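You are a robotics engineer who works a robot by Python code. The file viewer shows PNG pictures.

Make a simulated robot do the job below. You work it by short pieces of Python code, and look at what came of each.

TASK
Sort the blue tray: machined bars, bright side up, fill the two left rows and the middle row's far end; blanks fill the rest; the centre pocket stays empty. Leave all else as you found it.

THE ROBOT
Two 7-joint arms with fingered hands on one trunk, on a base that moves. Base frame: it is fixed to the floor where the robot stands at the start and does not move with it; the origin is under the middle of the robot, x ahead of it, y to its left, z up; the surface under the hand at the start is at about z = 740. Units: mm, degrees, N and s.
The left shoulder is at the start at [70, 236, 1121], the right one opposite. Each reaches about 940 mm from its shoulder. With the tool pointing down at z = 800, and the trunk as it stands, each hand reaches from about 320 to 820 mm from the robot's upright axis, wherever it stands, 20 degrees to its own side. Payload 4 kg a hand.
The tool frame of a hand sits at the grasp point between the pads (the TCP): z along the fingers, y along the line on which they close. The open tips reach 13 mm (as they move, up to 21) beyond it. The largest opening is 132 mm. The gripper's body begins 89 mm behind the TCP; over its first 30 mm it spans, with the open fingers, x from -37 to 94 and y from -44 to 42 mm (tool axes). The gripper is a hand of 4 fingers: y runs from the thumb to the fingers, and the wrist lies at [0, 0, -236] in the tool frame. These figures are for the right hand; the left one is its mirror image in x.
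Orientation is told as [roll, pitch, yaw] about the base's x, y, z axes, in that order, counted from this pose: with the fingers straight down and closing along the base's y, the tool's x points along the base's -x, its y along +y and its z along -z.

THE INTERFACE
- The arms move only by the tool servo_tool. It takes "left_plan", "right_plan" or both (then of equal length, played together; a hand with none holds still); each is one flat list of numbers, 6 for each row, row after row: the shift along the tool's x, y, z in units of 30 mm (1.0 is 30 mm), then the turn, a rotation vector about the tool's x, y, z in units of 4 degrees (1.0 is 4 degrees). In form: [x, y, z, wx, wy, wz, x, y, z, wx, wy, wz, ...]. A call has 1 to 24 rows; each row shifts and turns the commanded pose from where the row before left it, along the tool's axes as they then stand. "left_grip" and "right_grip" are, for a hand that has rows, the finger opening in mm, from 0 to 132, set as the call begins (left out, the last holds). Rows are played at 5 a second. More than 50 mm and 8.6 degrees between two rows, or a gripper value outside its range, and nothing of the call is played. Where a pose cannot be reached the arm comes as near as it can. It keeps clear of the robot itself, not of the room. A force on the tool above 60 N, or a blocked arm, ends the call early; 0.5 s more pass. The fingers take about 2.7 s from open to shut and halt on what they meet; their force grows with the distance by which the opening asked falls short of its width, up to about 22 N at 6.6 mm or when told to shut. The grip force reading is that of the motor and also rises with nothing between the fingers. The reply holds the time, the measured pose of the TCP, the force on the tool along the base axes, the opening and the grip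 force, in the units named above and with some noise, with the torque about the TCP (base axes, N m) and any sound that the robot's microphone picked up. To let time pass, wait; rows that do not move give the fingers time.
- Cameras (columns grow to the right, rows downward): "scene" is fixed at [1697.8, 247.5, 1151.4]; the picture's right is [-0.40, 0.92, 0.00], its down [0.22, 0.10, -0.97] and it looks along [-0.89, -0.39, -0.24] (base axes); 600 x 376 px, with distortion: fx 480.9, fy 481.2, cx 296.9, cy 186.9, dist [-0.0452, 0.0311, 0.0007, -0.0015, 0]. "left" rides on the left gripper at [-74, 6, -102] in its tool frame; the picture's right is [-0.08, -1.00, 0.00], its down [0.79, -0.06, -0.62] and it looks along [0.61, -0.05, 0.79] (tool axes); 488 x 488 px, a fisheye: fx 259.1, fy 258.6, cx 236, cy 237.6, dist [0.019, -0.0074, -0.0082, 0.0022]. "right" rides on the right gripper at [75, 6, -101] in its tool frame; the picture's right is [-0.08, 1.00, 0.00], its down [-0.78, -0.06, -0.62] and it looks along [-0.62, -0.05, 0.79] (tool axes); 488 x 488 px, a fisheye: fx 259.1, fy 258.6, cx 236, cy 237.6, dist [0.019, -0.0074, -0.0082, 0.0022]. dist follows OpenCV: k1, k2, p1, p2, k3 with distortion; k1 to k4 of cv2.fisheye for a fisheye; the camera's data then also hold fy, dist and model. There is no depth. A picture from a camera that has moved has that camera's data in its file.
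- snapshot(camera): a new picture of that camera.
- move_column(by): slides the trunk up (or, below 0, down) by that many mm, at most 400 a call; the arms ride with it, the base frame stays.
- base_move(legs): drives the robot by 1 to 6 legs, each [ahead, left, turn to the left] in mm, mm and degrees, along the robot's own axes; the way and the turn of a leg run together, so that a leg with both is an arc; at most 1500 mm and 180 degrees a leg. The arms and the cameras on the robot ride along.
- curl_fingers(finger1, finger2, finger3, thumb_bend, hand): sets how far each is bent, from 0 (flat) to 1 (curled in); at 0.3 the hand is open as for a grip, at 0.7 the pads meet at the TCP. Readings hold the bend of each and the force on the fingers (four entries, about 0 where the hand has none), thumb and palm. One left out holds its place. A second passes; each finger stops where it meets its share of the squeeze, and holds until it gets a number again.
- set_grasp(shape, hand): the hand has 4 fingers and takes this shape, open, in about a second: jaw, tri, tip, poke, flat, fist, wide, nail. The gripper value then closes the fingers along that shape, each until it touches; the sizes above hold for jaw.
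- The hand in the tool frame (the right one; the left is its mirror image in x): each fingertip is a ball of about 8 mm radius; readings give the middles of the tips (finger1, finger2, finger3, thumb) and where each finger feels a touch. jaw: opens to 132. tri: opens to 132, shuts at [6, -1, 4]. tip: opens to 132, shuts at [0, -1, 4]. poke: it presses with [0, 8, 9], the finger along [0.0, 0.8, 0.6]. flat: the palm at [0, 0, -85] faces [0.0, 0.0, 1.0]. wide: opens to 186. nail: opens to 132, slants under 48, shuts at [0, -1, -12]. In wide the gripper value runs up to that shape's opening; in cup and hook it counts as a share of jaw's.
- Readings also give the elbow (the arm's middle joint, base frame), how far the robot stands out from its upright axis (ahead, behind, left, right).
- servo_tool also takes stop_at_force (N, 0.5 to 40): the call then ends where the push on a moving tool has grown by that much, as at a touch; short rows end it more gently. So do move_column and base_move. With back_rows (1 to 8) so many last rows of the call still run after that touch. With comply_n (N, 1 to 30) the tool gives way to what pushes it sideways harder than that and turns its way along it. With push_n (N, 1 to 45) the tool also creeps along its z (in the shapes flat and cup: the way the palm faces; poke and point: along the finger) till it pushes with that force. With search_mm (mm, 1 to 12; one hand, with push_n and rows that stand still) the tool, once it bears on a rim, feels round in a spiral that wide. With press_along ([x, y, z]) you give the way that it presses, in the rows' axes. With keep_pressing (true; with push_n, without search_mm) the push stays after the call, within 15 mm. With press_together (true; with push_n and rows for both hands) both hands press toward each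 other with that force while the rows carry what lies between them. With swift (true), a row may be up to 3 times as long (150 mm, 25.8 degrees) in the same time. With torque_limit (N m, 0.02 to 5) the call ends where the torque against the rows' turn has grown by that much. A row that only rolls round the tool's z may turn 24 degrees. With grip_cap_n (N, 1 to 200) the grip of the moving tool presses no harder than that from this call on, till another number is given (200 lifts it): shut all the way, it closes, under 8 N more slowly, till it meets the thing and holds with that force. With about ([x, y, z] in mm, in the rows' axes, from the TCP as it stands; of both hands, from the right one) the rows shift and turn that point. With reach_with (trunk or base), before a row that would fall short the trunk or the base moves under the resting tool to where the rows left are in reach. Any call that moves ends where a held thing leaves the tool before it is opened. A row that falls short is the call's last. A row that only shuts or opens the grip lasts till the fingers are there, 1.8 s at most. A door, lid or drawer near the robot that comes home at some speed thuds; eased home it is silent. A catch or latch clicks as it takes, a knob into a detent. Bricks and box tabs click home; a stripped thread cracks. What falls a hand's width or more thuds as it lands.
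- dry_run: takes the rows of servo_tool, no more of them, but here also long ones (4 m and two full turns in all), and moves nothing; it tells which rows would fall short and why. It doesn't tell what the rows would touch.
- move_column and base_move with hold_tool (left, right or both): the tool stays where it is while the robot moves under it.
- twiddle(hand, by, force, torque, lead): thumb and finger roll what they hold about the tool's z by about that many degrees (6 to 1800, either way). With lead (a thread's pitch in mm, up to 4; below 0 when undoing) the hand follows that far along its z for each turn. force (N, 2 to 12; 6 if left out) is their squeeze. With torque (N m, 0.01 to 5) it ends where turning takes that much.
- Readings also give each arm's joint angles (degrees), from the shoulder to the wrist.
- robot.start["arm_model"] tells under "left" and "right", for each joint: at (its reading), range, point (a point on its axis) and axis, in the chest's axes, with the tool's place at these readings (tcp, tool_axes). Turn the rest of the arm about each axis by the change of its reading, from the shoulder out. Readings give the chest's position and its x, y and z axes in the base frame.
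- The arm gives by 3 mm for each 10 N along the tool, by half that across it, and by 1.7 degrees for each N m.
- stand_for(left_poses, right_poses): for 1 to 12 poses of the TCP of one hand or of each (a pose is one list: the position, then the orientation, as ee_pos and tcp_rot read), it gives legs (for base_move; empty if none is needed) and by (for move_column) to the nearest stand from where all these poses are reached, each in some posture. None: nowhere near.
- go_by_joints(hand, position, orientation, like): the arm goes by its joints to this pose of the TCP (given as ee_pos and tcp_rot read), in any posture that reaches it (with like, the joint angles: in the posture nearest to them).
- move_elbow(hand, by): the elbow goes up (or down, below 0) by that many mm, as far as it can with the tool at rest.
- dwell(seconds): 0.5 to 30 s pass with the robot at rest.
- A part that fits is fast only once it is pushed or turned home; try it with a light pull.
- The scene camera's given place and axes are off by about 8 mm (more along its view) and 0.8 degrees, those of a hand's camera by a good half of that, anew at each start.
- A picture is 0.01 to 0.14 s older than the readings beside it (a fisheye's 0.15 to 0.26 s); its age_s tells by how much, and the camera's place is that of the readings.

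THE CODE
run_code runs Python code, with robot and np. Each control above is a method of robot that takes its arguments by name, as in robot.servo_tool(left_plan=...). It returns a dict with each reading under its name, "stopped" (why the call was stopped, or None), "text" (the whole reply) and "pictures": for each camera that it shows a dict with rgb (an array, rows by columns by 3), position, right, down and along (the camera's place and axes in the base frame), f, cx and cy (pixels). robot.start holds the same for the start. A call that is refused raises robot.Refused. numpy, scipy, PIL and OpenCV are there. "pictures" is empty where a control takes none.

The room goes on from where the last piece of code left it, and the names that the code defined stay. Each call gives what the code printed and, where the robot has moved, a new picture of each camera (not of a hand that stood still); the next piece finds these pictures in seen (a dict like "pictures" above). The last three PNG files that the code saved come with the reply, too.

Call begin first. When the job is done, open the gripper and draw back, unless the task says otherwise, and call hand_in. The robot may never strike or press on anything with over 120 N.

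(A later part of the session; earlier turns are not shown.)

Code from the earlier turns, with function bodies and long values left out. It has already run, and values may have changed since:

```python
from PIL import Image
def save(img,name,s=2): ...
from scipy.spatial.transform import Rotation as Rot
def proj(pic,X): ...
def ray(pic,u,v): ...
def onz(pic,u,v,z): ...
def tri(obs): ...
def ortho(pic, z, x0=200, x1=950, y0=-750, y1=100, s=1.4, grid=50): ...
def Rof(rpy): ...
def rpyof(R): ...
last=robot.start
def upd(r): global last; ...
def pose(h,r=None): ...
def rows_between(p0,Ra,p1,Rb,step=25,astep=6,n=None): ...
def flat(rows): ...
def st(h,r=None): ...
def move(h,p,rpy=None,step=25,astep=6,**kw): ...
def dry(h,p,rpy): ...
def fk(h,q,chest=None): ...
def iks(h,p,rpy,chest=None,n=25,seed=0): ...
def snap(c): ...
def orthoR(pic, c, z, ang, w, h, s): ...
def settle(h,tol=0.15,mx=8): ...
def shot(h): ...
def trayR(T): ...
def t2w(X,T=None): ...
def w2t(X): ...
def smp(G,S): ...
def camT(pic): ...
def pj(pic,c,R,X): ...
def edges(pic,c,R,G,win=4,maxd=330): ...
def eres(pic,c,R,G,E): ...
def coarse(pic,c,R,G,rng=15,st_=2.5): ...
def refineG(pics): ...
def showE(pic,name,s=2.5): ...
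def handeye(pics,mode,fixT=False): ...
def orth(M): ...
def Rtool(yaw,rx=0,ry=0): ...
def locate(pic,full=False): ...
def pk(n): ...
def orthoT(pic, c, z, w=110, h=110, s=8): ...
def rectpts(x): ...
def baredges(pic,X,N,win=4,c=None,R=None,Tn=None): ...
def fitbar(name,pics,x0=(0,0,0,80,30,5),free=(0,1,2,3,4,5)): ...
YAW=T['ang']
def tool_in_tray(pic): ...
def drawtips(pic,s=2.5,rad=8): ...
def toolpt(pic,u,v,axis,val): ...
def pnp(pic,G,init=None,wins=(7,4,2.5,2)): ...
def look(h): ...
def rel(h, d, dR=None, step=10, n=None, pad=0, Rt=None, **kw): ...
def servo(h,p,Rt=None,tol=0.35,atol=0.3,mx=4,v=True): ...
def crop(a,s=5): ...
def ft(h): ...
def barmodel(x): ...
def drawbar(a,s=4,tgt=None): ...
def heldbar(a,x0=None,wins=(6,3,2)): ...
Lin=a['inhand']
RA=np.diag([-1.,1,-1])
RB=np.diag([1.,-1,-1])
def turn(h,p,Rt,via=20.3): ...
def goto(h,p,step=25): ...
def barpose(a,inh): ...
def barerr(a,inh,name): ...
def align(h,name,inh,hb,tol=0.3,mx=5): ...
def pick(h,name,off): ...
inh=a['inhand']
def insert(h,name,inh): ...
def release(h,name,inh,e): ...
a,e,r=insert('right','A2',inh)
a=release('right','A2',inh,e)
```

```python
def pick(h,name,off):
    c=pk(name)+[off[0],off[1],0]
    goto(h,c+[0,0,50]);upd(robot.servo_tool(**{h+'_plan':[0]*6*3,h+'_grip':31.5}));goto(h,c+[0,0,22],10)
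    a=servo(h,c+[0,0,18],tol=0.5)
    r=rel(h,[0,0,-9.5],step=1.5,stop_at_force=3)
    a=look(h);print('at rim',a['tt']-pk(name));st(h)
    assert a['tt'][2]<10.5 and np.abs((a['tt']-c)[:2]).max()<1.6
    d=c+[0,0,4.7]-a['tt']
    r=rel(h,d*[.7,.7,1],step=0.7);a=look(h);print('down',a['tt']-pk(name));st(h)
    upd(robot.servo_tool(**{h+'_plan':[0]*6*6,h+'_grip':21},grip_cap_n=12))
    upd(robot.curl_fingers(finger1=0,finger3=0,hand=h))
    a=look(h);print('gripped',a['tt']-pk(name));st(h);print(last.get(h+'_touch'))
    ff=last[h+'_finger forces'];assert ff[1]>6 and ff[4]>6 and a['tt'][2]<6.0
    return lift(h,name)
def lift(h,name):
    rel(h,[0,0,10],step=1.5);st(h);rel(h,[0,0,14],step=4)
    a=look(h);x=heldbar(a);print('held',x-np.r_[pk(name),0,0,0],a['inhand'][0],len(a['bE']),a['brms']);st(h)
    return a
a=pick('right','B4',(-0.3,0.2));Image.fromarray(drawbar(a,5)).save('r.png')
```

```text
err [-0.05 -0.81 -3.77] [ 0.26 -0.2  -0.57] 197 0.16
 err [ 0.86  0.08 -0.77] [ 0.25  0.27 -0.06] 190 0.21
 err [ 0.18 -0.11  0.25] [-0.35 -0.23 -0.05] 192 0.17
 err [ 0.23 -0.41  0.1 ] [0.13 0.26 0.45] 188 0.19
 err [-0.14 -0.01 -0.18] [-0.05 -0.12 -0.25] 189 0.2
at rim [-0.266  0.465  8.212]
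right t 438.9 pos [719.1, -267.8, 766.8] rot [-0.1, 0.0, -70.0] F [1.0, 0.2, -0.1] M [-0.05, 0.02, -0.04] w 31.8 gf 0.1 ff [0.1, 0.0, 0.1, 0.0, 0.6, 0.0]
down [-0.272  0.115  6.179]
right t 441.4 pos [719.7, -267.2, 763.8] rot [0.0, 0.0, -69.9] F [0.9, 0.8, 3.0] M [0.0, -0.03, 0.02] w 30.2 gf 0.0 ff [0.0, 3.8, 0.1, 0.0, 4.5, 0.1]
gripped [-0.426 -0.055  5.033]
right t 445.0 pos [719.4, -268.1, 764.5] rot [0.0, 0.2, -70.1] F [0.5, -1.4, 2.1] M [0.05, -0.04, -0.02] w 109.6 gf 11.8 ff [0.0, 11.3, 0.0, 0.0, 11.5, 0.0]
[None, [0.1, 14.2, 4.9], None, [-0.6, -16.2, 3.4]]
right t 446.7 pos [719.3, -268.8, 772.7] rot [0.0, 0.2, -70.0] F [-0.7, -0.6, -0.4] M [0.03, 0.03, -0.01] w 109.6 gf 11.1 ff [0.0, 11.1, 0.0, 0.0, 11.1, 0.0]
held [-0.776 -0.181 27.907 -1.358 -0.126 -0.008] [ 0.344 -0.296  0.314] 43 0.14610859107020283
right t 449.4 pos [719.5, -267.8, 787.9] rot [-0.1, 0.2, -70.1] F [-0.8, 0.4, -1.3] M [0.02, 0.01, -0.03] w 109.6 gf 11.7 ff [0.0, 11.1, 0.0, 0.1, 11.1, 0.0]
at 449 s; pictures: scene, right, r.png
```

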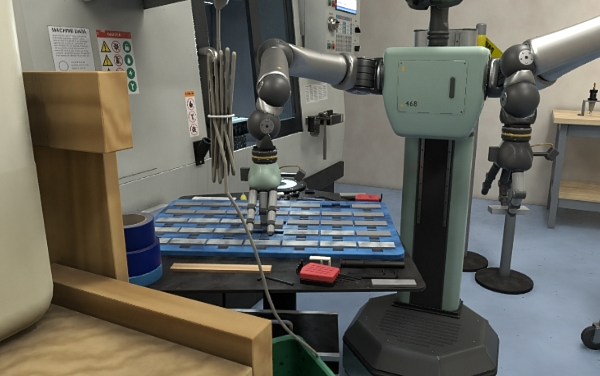

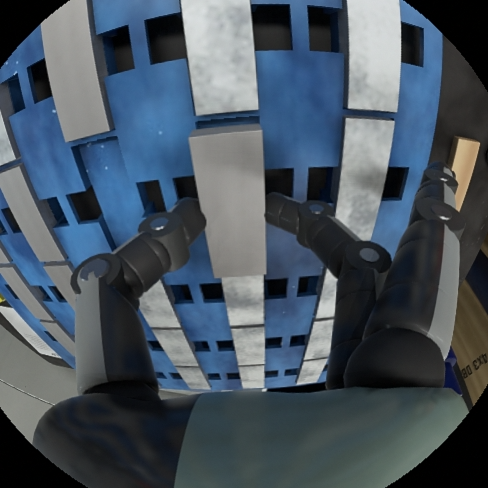

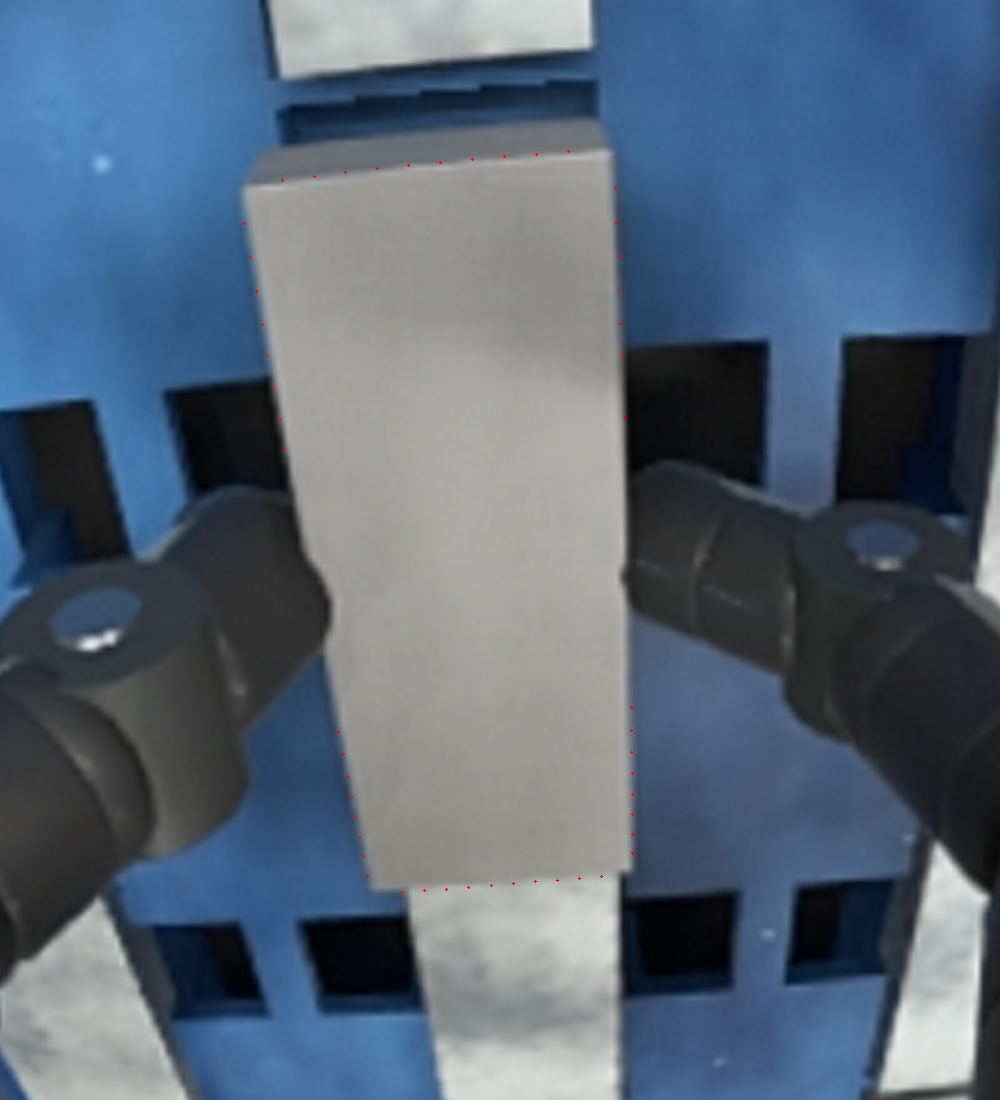

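```python
inh=a['inhand']
rel('right',[0,0,30],step=8)
goto('right',pk('E2')+[0,0,55],15)
a,e,r=insert('right','E2',inh)
if e[2]<-2.5 and not r['stopped']:
    a=release('right','E2',inh,e);Image.fromarray(drawbar(a,5)).save('r.png')
```

```text
bottom [-0.94 -1.27 14.27] [-1.29 -0.23  0.41] 136 0.16
 bottom [-0.03  0.01  1.99] [-1.33 -0.68 -0.08] 106 0.22
right t 461.0 pos [449.7, -184.2, 768.5] rot [0.0, -0.4, -70.0] F [0.1, -0.4, -1.5] M [0.03, 0.02, 0.0] w 109.6 gf 10.9 ff [0.0, 10.9, 0.0, 0.1, 11.1, 0.0]
in [-0.607 -0.124 -3.519] [-1.318 -0.649 -0.076]
right t 462.5 pos [449.6, -184.2, 768.6] rot [0.0, -0.4, -70.0] F [0.4, -0.6, -1.4] M [-0.01, 0.01, -0.01] w 109.6 gf 11.4 ff [0.0, 11.0, 0.0, 0.1, 11.1, 0.1]
right t 463.7 pos [448.8, -184.5, 764.1] rot [0.0, -0.4, -70.0] F [0.0, -1.3, -0.2] M [0.0, 0.02, 0.01] w 109.6 gf 11.6 ff [0.0, 11.1, 0.0, 0.1, 11.1, 0.0]
down [-0.272  0.135 -6.722] [-1.372 -0.662 -0.082]
right t 467.3 pos [449.3, -184.5, 763.9] rot [0.1, -0.4, -70.0] F [-1.5, 0.6, 2.4] M [0.01, -0.06, 0.0] w 31.2 gf 0.0 ff [0.0, 5.2, 0.0, 0.0, 3.2, 0.0]
right t 470.9 pos [451.8, -185.4, 786.2] rot [0.1, -0.4, -70.0] F [0.4, 0.7, 0.1] M [0.02, -0.04, 0.01] w 35.6 gf 0.1 ff [0.0, 0.1, 0.1, 0.0, 0.1, 0.0]
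lies [-0.057  0.122  5.302 -0.604  0.058 -0.102] 52
at 472 s; pictures: scene, right, r.png
```

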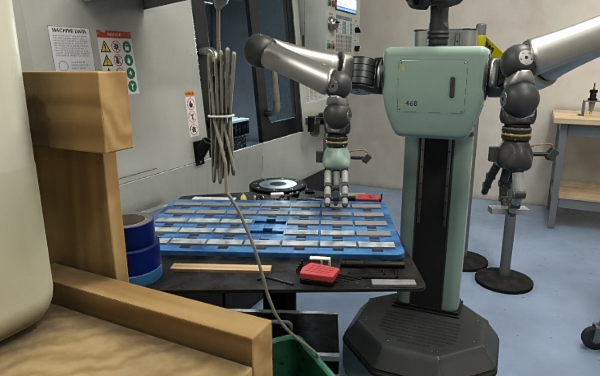

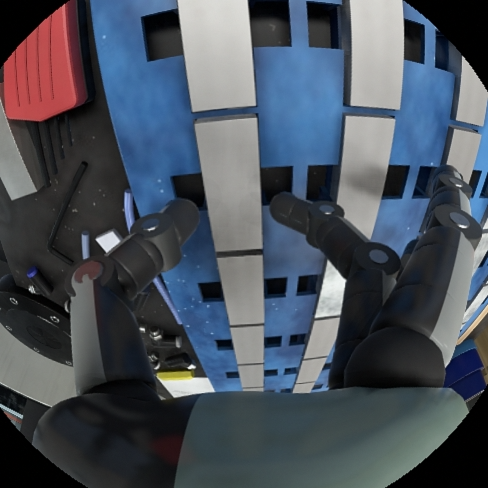

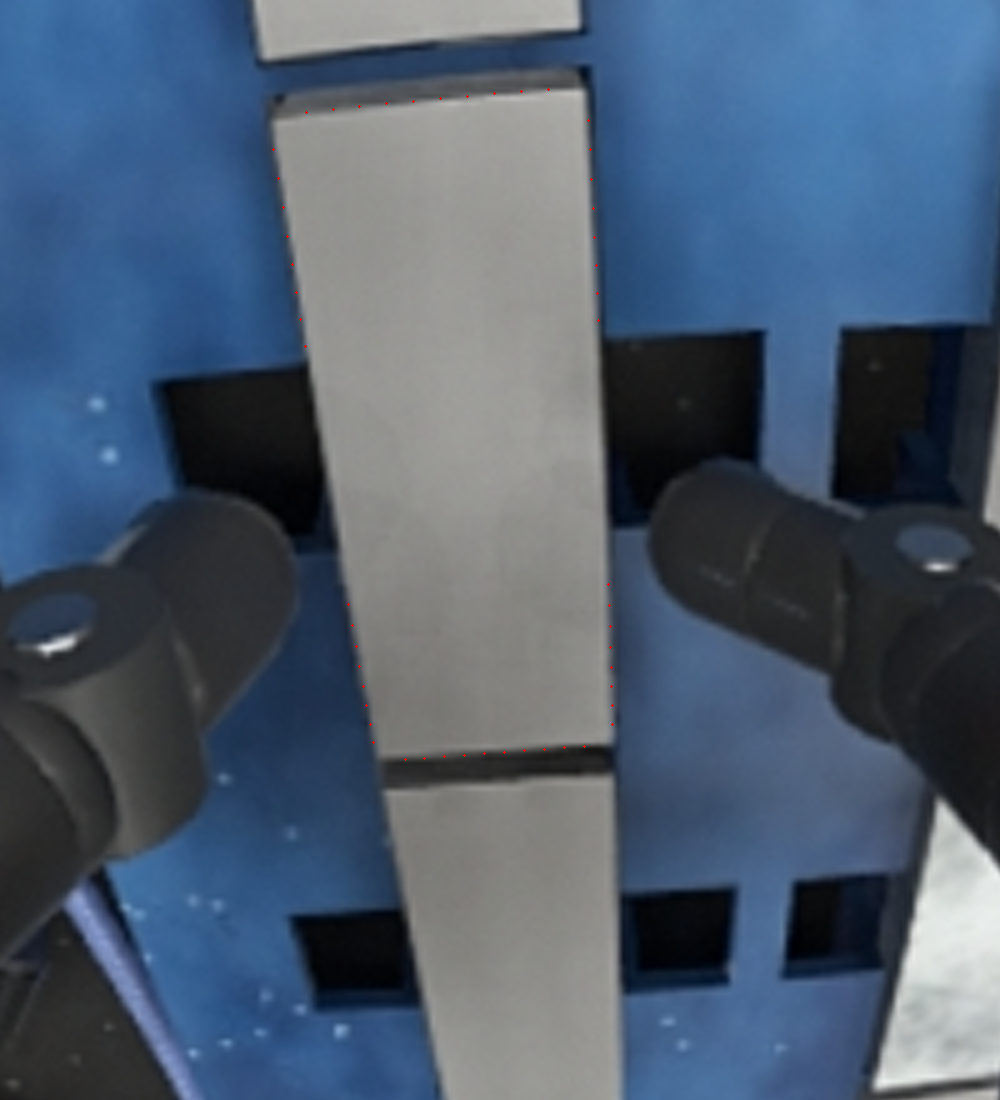

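```python
rel('right',[0,0,25],step=10)
a=pick('right','D3',(-0.3,0.0));Image.fromarray(drawbar(a,5)).save('r.png')
```

```text
err [ 1.84  1.36 -4.69] [-0.16 -0.1   0.21] 184 0.21
 err [-0.44 -0.29  0.7 ] [ 0.31 -0.16 -0.29] 169 0.21
 err [ 0.14  0.04 -0.49] [-0.23 -0.15  0.22] 171 0.22
at rim [-0.399 -0.241  9.138]
right t 485.1 pos [548.6, -239.5, 767.8] rot [-0.2, 0.2, -69.6] F [1.0, 0.3, -0.2] M [-0.01, 0.01, 0.02] w 29.7 gf 0.2 ff [0.0, 0.1, 0.0, 0.1, 0.4, 0.0]
down [-0.414  0.34   6.319]
right t 487.9 pos [548.9, -239.5, 765.3] rot [-0.1, 0.1, -69.6] F [1.1, -1.0, 6.4] M [0.03, -0.09, 0.04] w 30.9 gf 0.0 ff [0.1, 5.1, 0.0, 0.1, 4.1, 0.0]
gripped [-0.185 -0.19   4.634]
right t 491.9 pos [548.4, -240.1, 763.4] rot [-0.3, 0.2, -69.5] F [-0.5, -0.4, 1.1] M [-0.01, -0.01, 0.02] w 109.4 gf 10.9 ff [0.1, 10.3, 0.0, 0.1, 11.0, 0.0]
[None, [-0.1, 14.0, 4.2], None, [0.0, -15.9, 3.1]]
right t 493.7 pos [548.7, -239.7, 773.1] rot [-0.3, 0.2, -69.5] F [0.1, 0.6, -0.9] M [0.01, 0.02, 0.01] w 109.4 gf 9.3 ff [0.1, 10.2, 0.1, 0.0, 10.2, 0.0]
held [-0.524 -0.444 27.826 -0.379  0.059  0.065] [ 0.061 -0.16  -0.15 ] 46 0.17077386301597783
right t 496.3 pos [548.0, -239.8, 786.4] rot [-0.3, 0.2, -69.5] F [-0.3, 0.1, -2.0] M [-0.03, 0.01, -0.02] w 109.4 gf 10.2 ff [0.0, 10.3, 0.1, 0.0, 10.1, 0.0]
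at 496 s; pictures: scene, right, r.png
```

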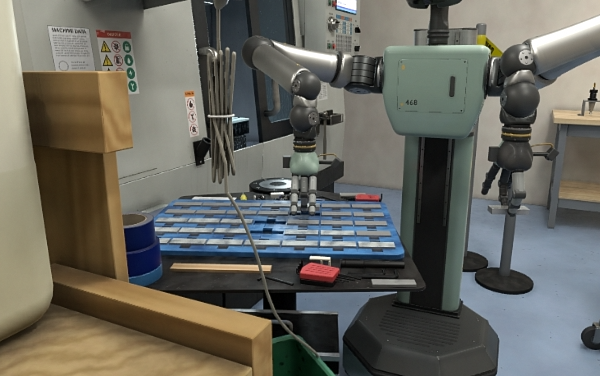

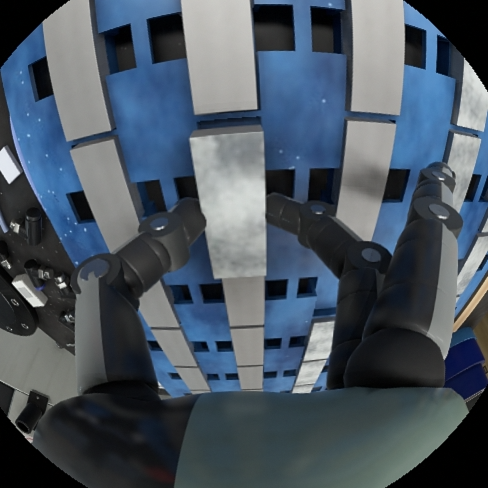

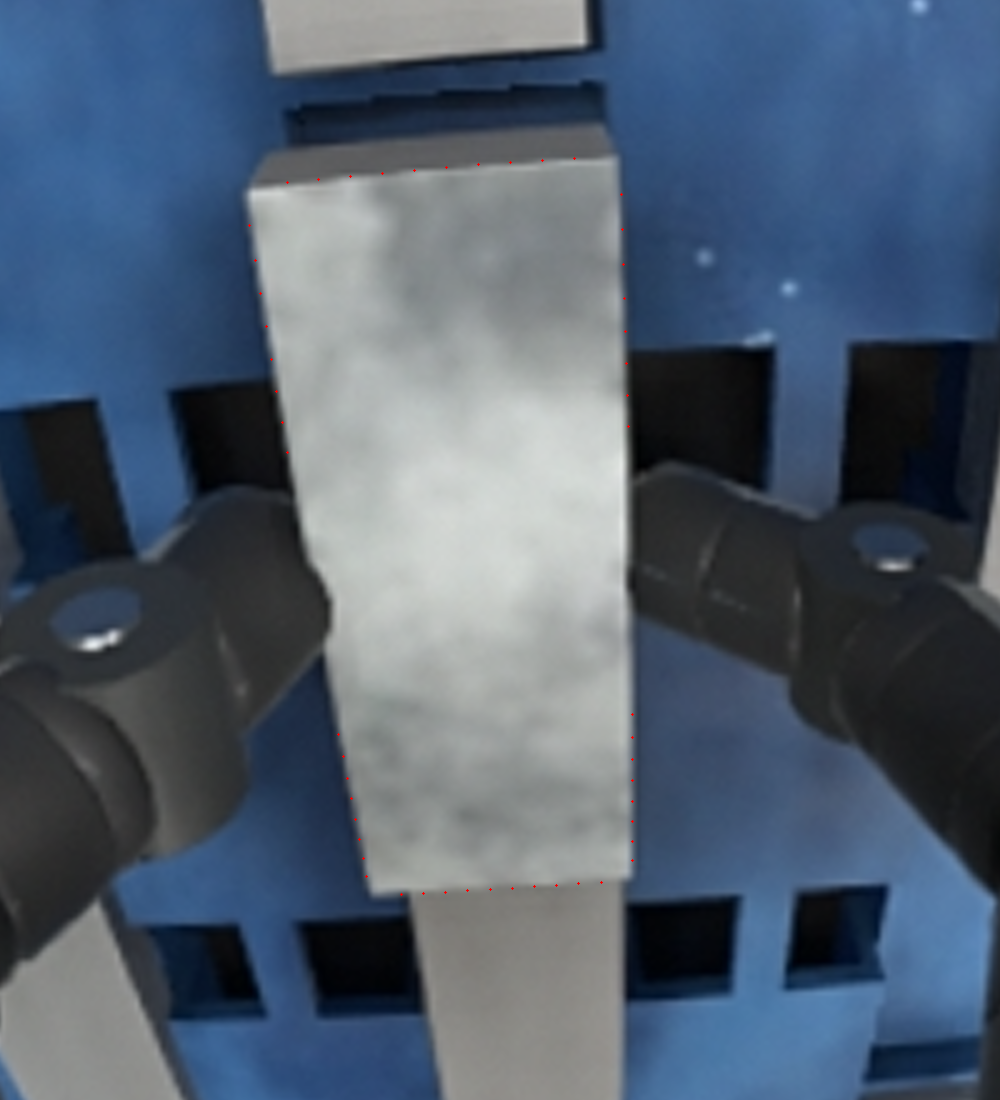

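```python
inh=a['inhand']
rel('right',[0,0,30],step=8)
goto('right',pk('B4')+[0,0,55],15)
a,e,r=insert('right','B4',inh)
if e[2]<-2.5 and not r['stopped']:
    a=release('right','B4',inh,e);Image.fromarray(drawbar(a,5)).save('r.png')
```

```text
bottom [ 1.14 -0.22 15.11] [ 0.06 -0.23 -0.3 ] 204 0.19
 bottom [-0.23  0.21  2.28] [ 0.09 -0.22 -0.28] 173 0.18
right t 506.9 pos [719.2, -268.3, 766.4] rot [0.1, -0.1, -69.8] F [0.4, -0.3, -1.0] M [0.02, 0.01, 0.02] w 109.4 gf 10.1 ff [0.0, 10.3, 0.0, 0.0, 10.2, 0.0]
in [-0.237 -0.41  -3.701] [ 0.092 -0.225 -0.281]
right t 507.9 pos [719.2, -268.3, 766.4] rot [0.2, -0.1, -69.8] F [0.2, -0.3, -0.8] M [-0.04, 0.0, 0.01] w 109.4 gf 10.2 ff [0.0, 10.3, 0.1, 0.0, 10.2, 0.0]
right t 509.1 pos [719.1, -268.5, 763.7] rot [0.1, -0.1, -69.8] F [-0.2, -0.2, -0.6] M [0.02, -0.01, 0.01] w 109.4 gf 10.1 ff [0.0, 10.1, 0.0, 0.0, 10.4, 0.0]
down [-0.49  -0.29  -6.923] [ 0.062 -0.22  -0.284]
right t 511.4 pos [719.5, -268.3, 764.2] rot [0.2, -0.1, -69.8] F [0.9, -0.4, 0.8] M [0.0, -0.01, 0.03] w 29.2 gf 0.0 ff [0.1, 2.1, 0.1, 0.0, 2.9, 0.1]
right t 515.3 pos [718.6, -268.3, 787.0] rot [0.3, -0.1, -69.9] F [0.1, -0.2, 0.1] M [0.03, -0.01, -0.01] w 33.6 gf 0.0 ff [0.0, 0.0, 0.0, 0.1, 0.0, 0.1]
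lies [-0.002  0.098  4.806 -0.746 -0.355 -0.152] 52
at 516 s; pictures: scene, right, r.png
```

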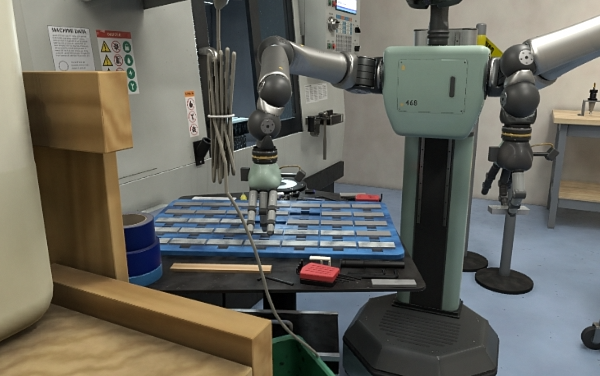

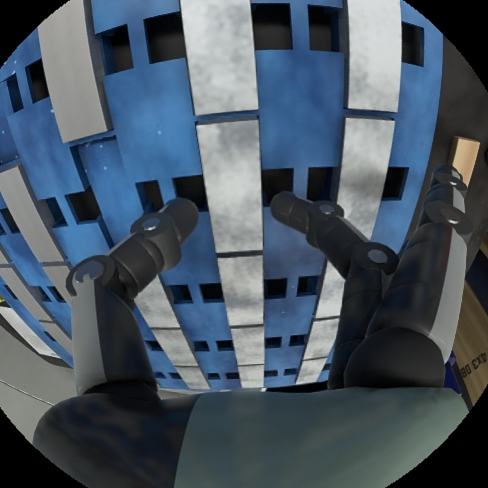

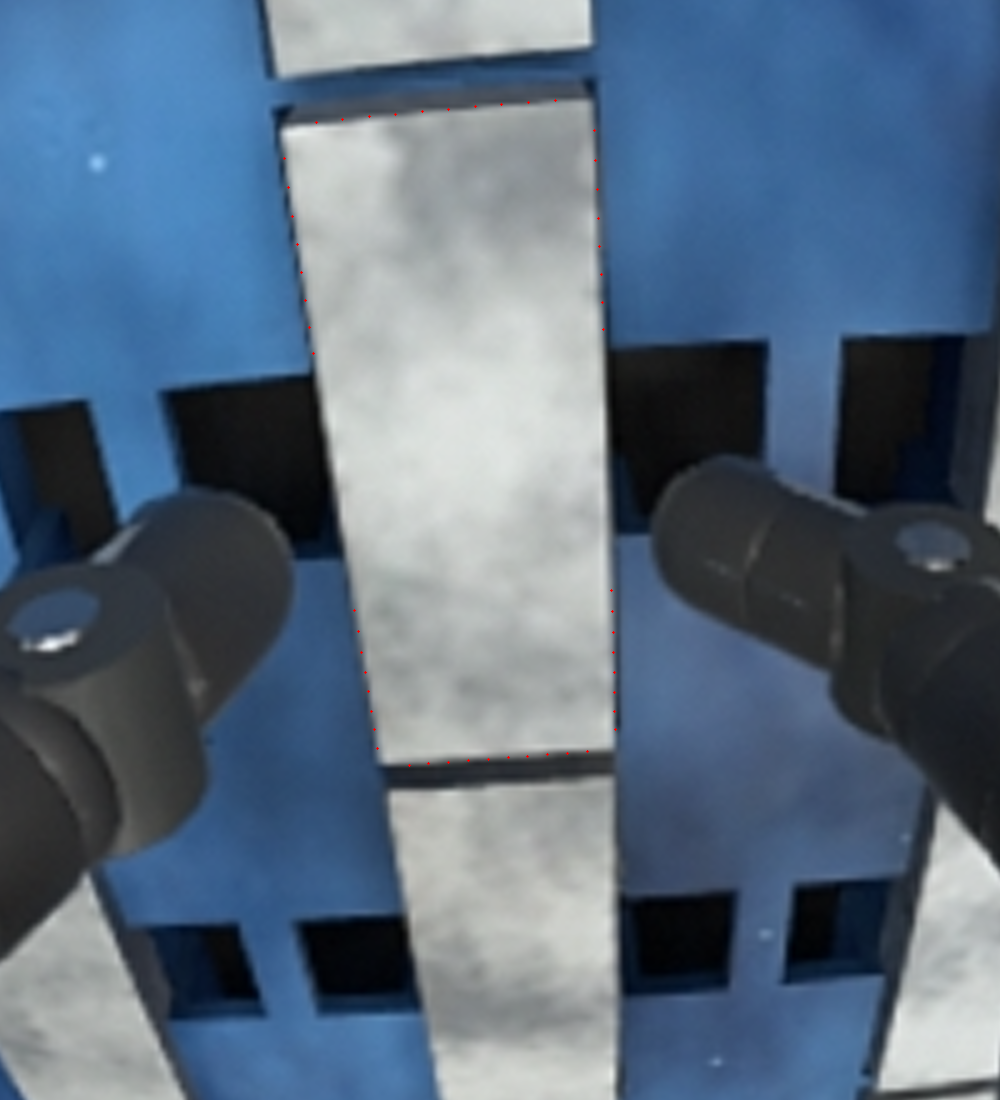

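```python
rel('right',[0,0,25],step=10)
ft('left')
a=pick('right','B1',(-0.2,0.2));Image.fromarray(drawbar(a,5)).save('r.png')
```

```text
108.1 7.9 [0.1, 8.1, 0.0, 0.0, 8.1, 0.0] [[-23.1, 98.4, -8.3], [-0.1, 20.4, 5.1], [23.0, 96.8, -7.9], [0.2, -21.8, 3.3]] [0.06, 0.63, 0.07, 0.62]
 err [-0.07  0.06 -4.59] [-0.2   0.17  0.01] 139 0.17
 err [0.53 0.25 0.08] [-0.16  0.17  0.01] 128 0.18
 err [-0.11 -0.08 -0.18] [ 0.25 -0.39  0.02] 131 0.18
 err [-0.04 -0.27 -0.2 ] [0.18 0.2  0.02] 135 0.19
at rim [-0.495  0.095  8.071]
right t 533.3 pos [628.7, -27.0, 766.6] rot [0.1, -0.2, -69.7] F [1.0, 0.6, 0.2] M [0.0, 0.03, 0.02] w 31.0 gf 0.0 ff [0.1, 0.0, 0.1, 0.0, 1.3, 0.1]
down [-0.551  0.378  6.496]
right t 536.4 pos [629.5, -26.4, 764.7] rot [0.1, -0.2, -69.7] F [0.3, 0.2, 6.3] M [-0.03, -0.02, -0.03] w 30.8 gf 0.0 ff [0.1, 3.9, 0.1, 0.0, 5.2, 0.0]
gripped [0.05  0.305 4.665]
right t 539.8 pos [630.6, -26.6, 763.1] rot [-0.3, -0.3, -69.6] F [0.0, 0.3, 1.4] M [0.01, 0.01, 0.01] w 108.9 gf 10.6 ff [0.1, 10.6, 0.0, 0.1, 10.5, 0.1]
[None, [0.1, 14.4, 4.7], None, [0.2, -14.8, 3.2]]
right t 541.5 pos [629.8, -26.4, 773.5] rot [-0.3, -0.3, -69.6] F [-0.1, 0.0, -1.2] M [-0.02, -0.04, -0.01] w 108.9 gf 10.0 ff [0.0, 10.3, 0.0, 0.0, 10.5, 0.1]
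held [-0.563 -0.035 28.319 -1.167  0.079 -0.096] [ 0.184  0.089 -0.064] 43 0.11094721278745721
right t 544.3 pos [629.7, -26.8, 787.5] rot [-0.3, -0.3, -69.6] F [0.2, 0.6, -0.8] M [0.01, 0.01, -0.01] w 108.9 gf 10.6 ff [0.0, 10.4, 0.0, 0.1, 10.5, 0.1]
at 544 s; pictures: scene, right, r.png
```

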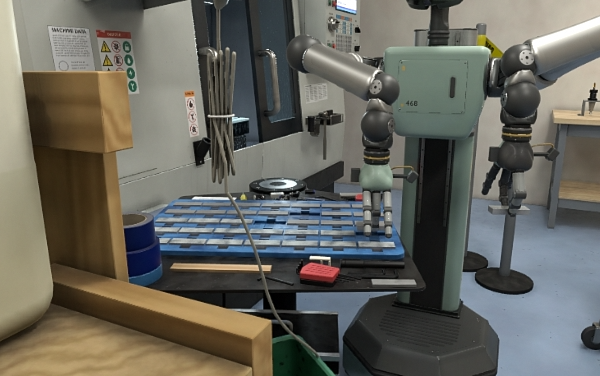

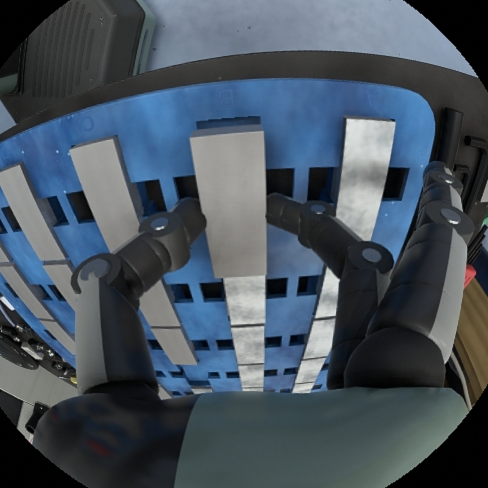

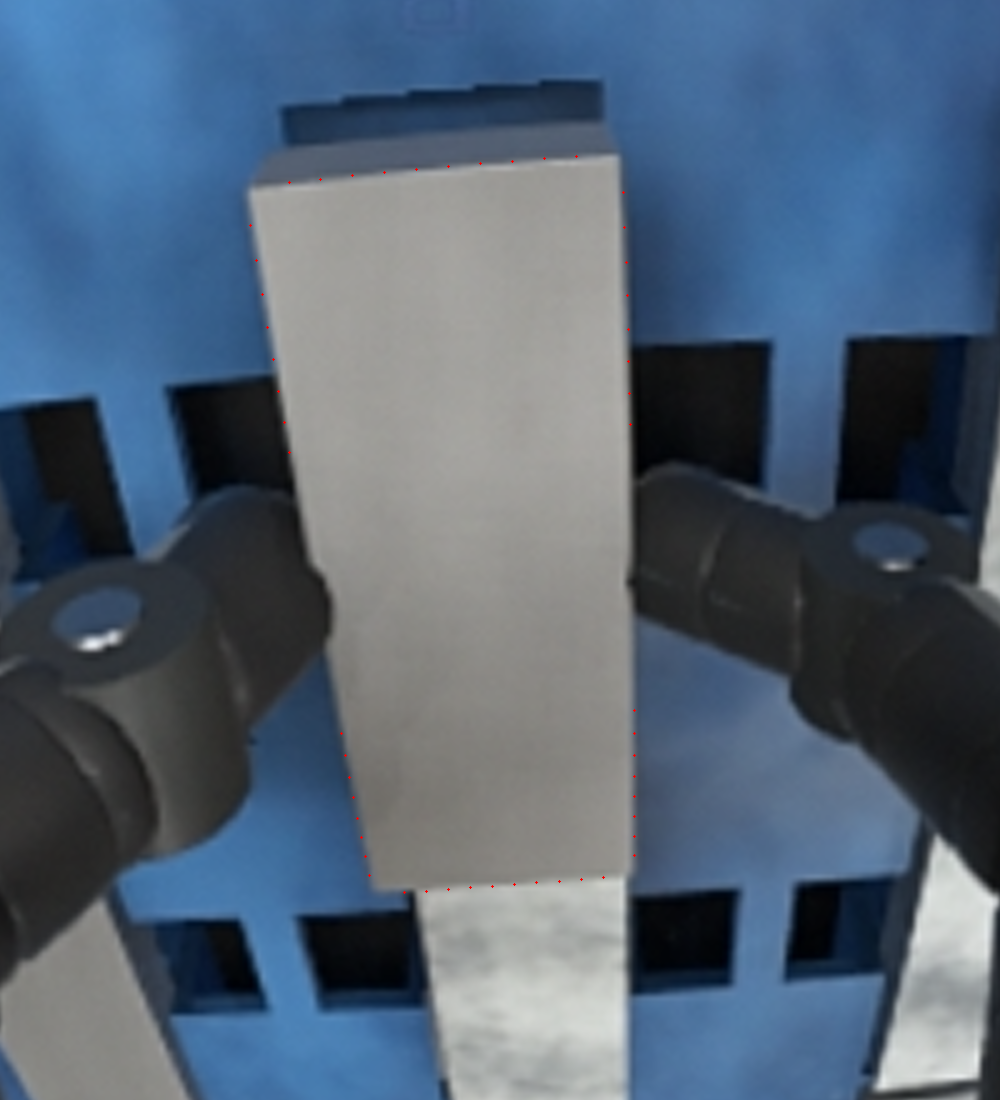

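```python
inh=a['inhand']
rel('right',[0,0,30],step=8)
goto('right',pk('D3')+[0,0,55],15)
a,e,r=insert('right','D3',inh)
if e[2]<-2.5 and not r['stopped']:
    a=release('right','D3',inh,e);Image.fromarray(drawbar(a,5)).save('r.png')
```

```text
bottom [-0.74  0.1  14.44] [-0.82  0.73 -0.09] 202 0.19
 bottom [-0.08  0.08  2.45] [-0.92 -0.18 -0.11] 162 0.21
right t 556.4 pos [547.2, -240.1, 767.7] rot [0.1, -0.5, -69.7] F [-0.5, 0.1, -0.6] M [-0.01, 0.02, 0.02] w 108.9 gf 10.6 ff [0.1, 10.2, 0.0, 0.0, 10.2, 0.0]
in [-0.158  0.295 -3.534] [-0.9   -0.177 -0.097]
right t 557.9 pos [548.9, -240.0, 768.1] rot [0.1, -0.5, -69.7] F [0.1, 0.2, -0.7] M [-0.02, -0.01, -0.01] w 108.9 gf 10.3 ff [0.0, 10.4, 0.0, 0.1, 10.3, 0.0]
right t 559.2 pos [550.6, -240.9, 764.0] rot [0.1, -0.5, -69.7] F [-0.3, -0.6, -0.3] M [-0.02, -0.01, 0.01] w 108.9 gf 10.5 ff [0.1, 10.3, 0.0, 0.0, 10.5, 0.0]
down [ 0.267  0.527 -7.006] [-0.897 -0.164 -0.086]
right t 562.2 pos [550.6, -241.0, 764.5] rot [0.1, -0.5, -69.7] F [-1.2, -0.4, 0.6] M [0.02, -0.02, 0.04] w 30.0 gf 0.0 ff [0.0, 2.8, 0.0, 0.0, 1.8, 0.1]
right t 566.0 pos [549.7, -238.8, 788.2] rot [0.1, -0.5, -69.7] F [-0.3, -0.6, 1.0] M [0.04, -0.04, -0.01] w 35.7 gf 0.1 ff [0.1, 0.0, 0.0, 0.0, 0.0, 0.1]
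lies [ 0.536  0.563  5.359 -0.578  0.113 -0.065] 52
at 567 s; pictures: scene, right, r.png
```

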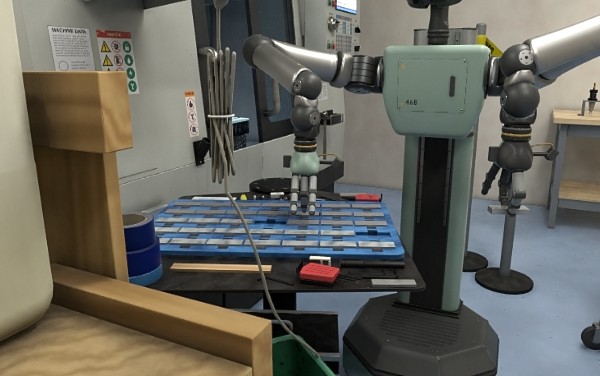

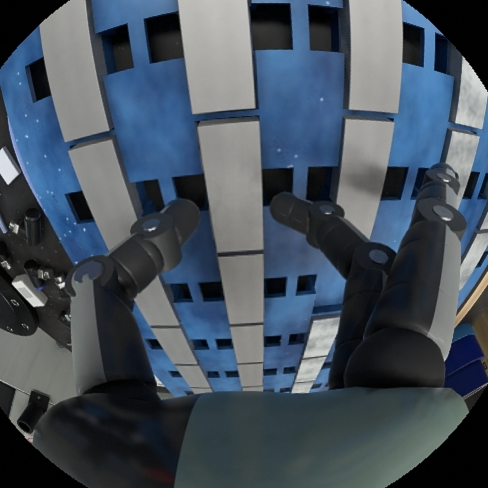

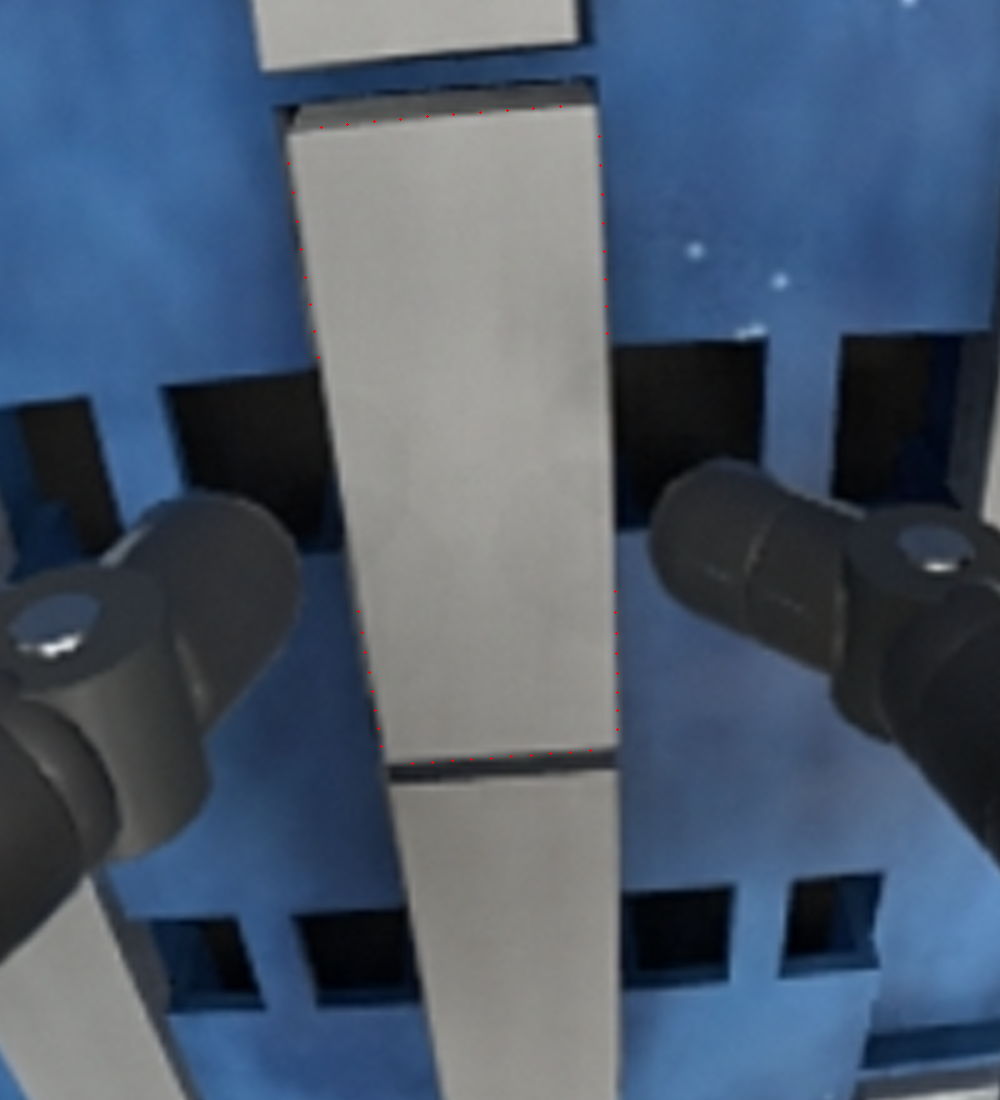

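```python
rel('right',[0,0,40],step=10)
move('right',[570,-420,880],[0,0,YAW]);st('right')
goto('left',pk('B1')+[0,0,70],15);goto('left',pk('B1')+[0,0,30],10)
a=look('left');x=heldbar(a);print(x-np.r_[pk('B1'),0,0,0],a['inhand'][0],Lin[0],len(a['bE']),a['brms'],len(a['E']),a['rms']);ft('left');print(last['left_joint angles'])
print(np.degrees(Rot.from_matrix(Lin[1].T@a['inhand'][1]).as_rotvec()))
Image.fromarray(drawbar(a,5,'B1')).save('l.png')
```

```text
right t 570.9 pos [568.7, -420.8, 880.2] rot [0.1, -0.1, -69.7] F [0.1, 0.5, 0.1] M [-0.01, 0.02, -0.01] w 35.7 gf 0.0 ff [0.0, 0.0, 0.0, 0.1, 0.0, 0.0]
[-1.164 -1.105 27.767  0.705 -0.128  0.241] [-0.619 -0.609  1.21 ] [-0.585 -0.484  1.055] 42 0.13791939972152306 136 0.2043029990122238
108.0 8.0 [0.0, 7.8, 0.0, 0.0, 7.8, 0.0] [[-23.1, 98.4, -8.3], [-0.1, 20.4, 5.1], [23.0, 96.8, -7.9], [0.2, -21.8, 3.3]] [0.06, 0.63, 0.07, 0.62]
[105.9, -3.4, -118.0, 77.3, -64.5, 21.4, 12.2]
[0.056 0.197 0.012]
at 578 s; pictures: scene, right, left, l.png
```

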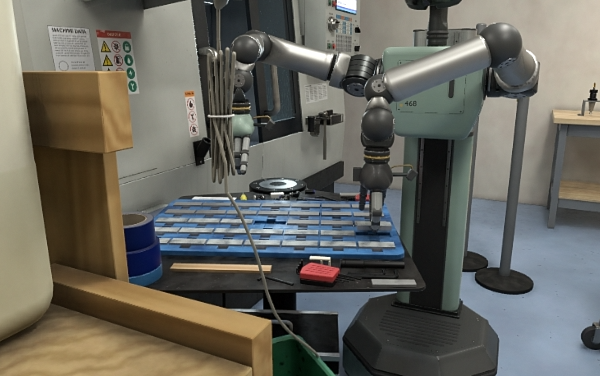

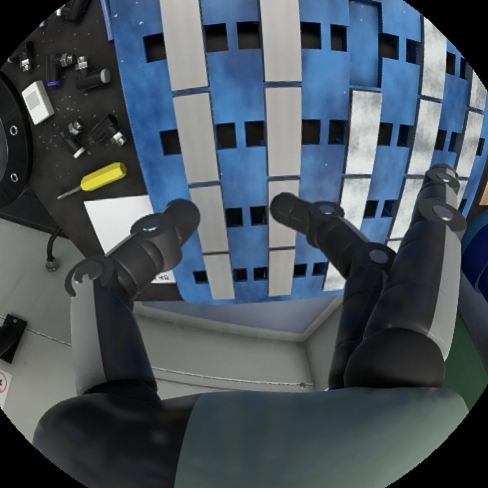

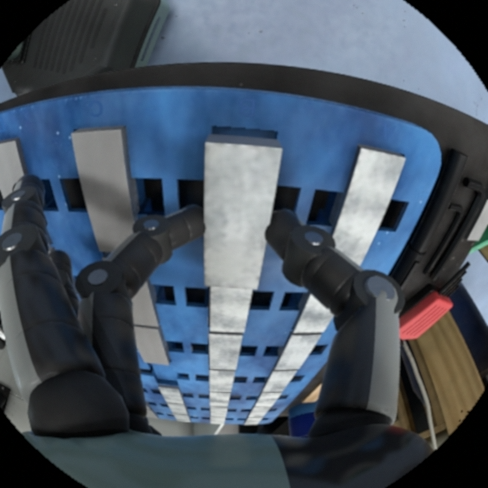

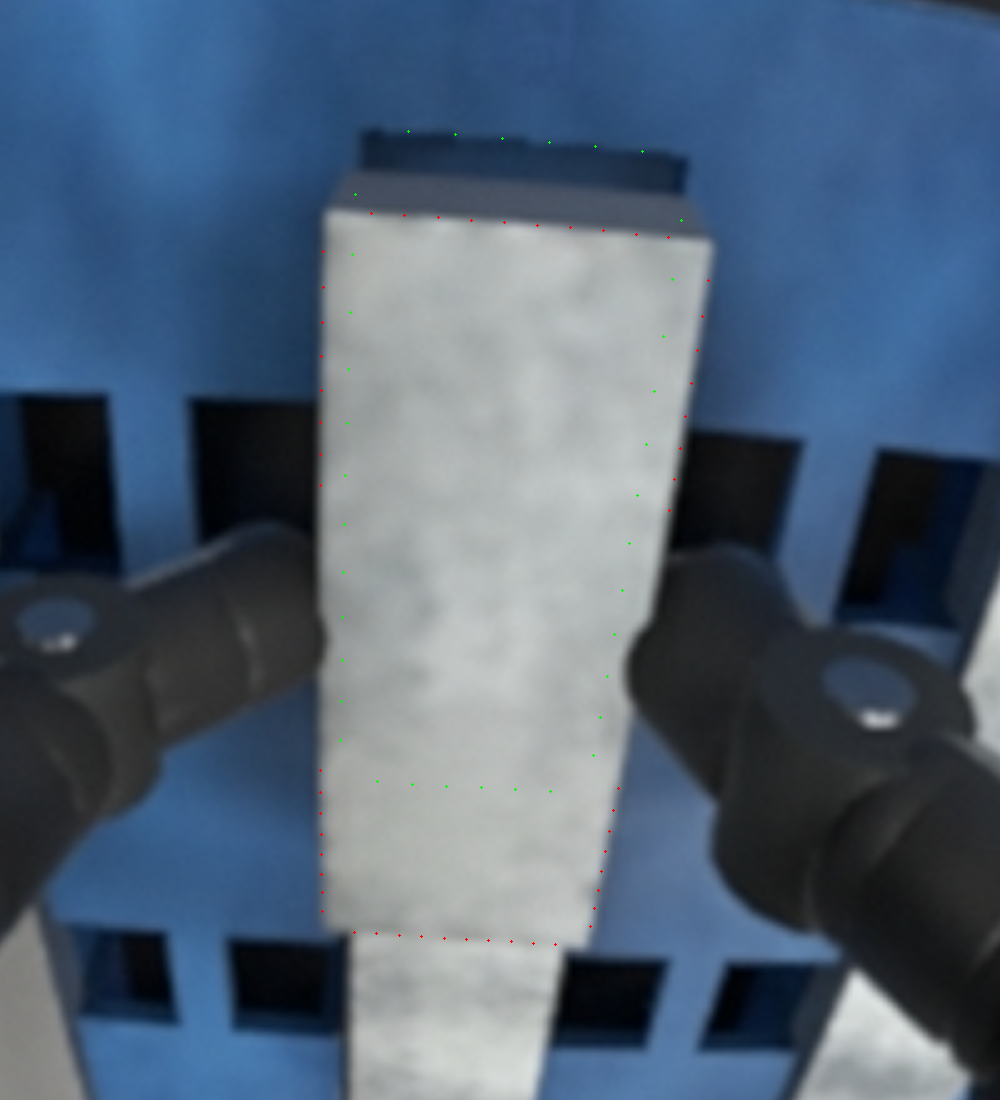

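```python
inh=a['inhand']
a,e,r=insert('left','B1',inh)
if e[2]<-2.5 and not r['stopped']:
    a=release('left','B1',inh,e);Image.fromarray(drawbar(a,5)).save('l.png')
```

```text
bottom [-0.69  2.   11.71] [ 0.68 -0.11  0.23] 130 0.16
 bottom [0.78 0.45 3.07] [ 0.71 -0.14  0.25] 116 0.19
 bottom [ 0.09 -0.    1.89] [ 0.63 -0.1  -0.27] 115 0.23
left t 585.7 pos [629.3, -27.4, 770.0] rot [0.0, 0.0, 109.9] F [-0.3, -0.5, -0.7] M [-0.01, -0.01, -0.01] w 108.0 gf 8.0 ff [0.0, 7.7, 0.0, 0.1, 7.8, 0.0]
in [-0.523 -0.232 -3.703] [ 0.628 -0.113 -0.278]
left t 587.2 pos [628.3, -26.9, 768.9] rot [0.0, 0.0, 110.0] F [-0.2, 0.6, -1.1] M [0.02, 0.0, 0.03] w 108.0 gf 8.2 ff [0.0, 7.8, 0.0, 0.0, 7.7, 0.0]
left t 588.6 pos [629.6, -26.4, 766.3] rot [0.0, 0.0, 110.0] F [0.0, -0.4, -1.0] M [-0.04, 0.01, 0.02] w 108.0 gf 7.7 ff [0.1, 7.8, 0.1, 0.1, 7.8, 0.0]
down [ 0.447 -0.081 -6.995] [ 0.707 -0.128 -0.234]
left t 591.4 pos [629.4, -26.5, 766.7] rot [0.0, 0.0, 109.9] F [-0.6, -0.1, 0.8] M [0.03, 0.05, 0.01] w 31.4 gf 0.1 ff [0.0, 0.8, 0.1, 0.0, 1.3, 0.0]
left t 594.9 pos [629.8, -27.3, 788.6] rot [0.0, 0.0, 110.0] F [-0.2, 1.1, 0.0] M [0.01, 0.01, -0.01] w 34.2 gf 0.2 ff [0.1, 0.0, 0.1, 0.0, 0.0, 0.0]
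lies [ 0.693 -0.191  4.078 -0.329 -0.459 -0.327] 52
at 596 s; pictures: scene, left, l.png
```

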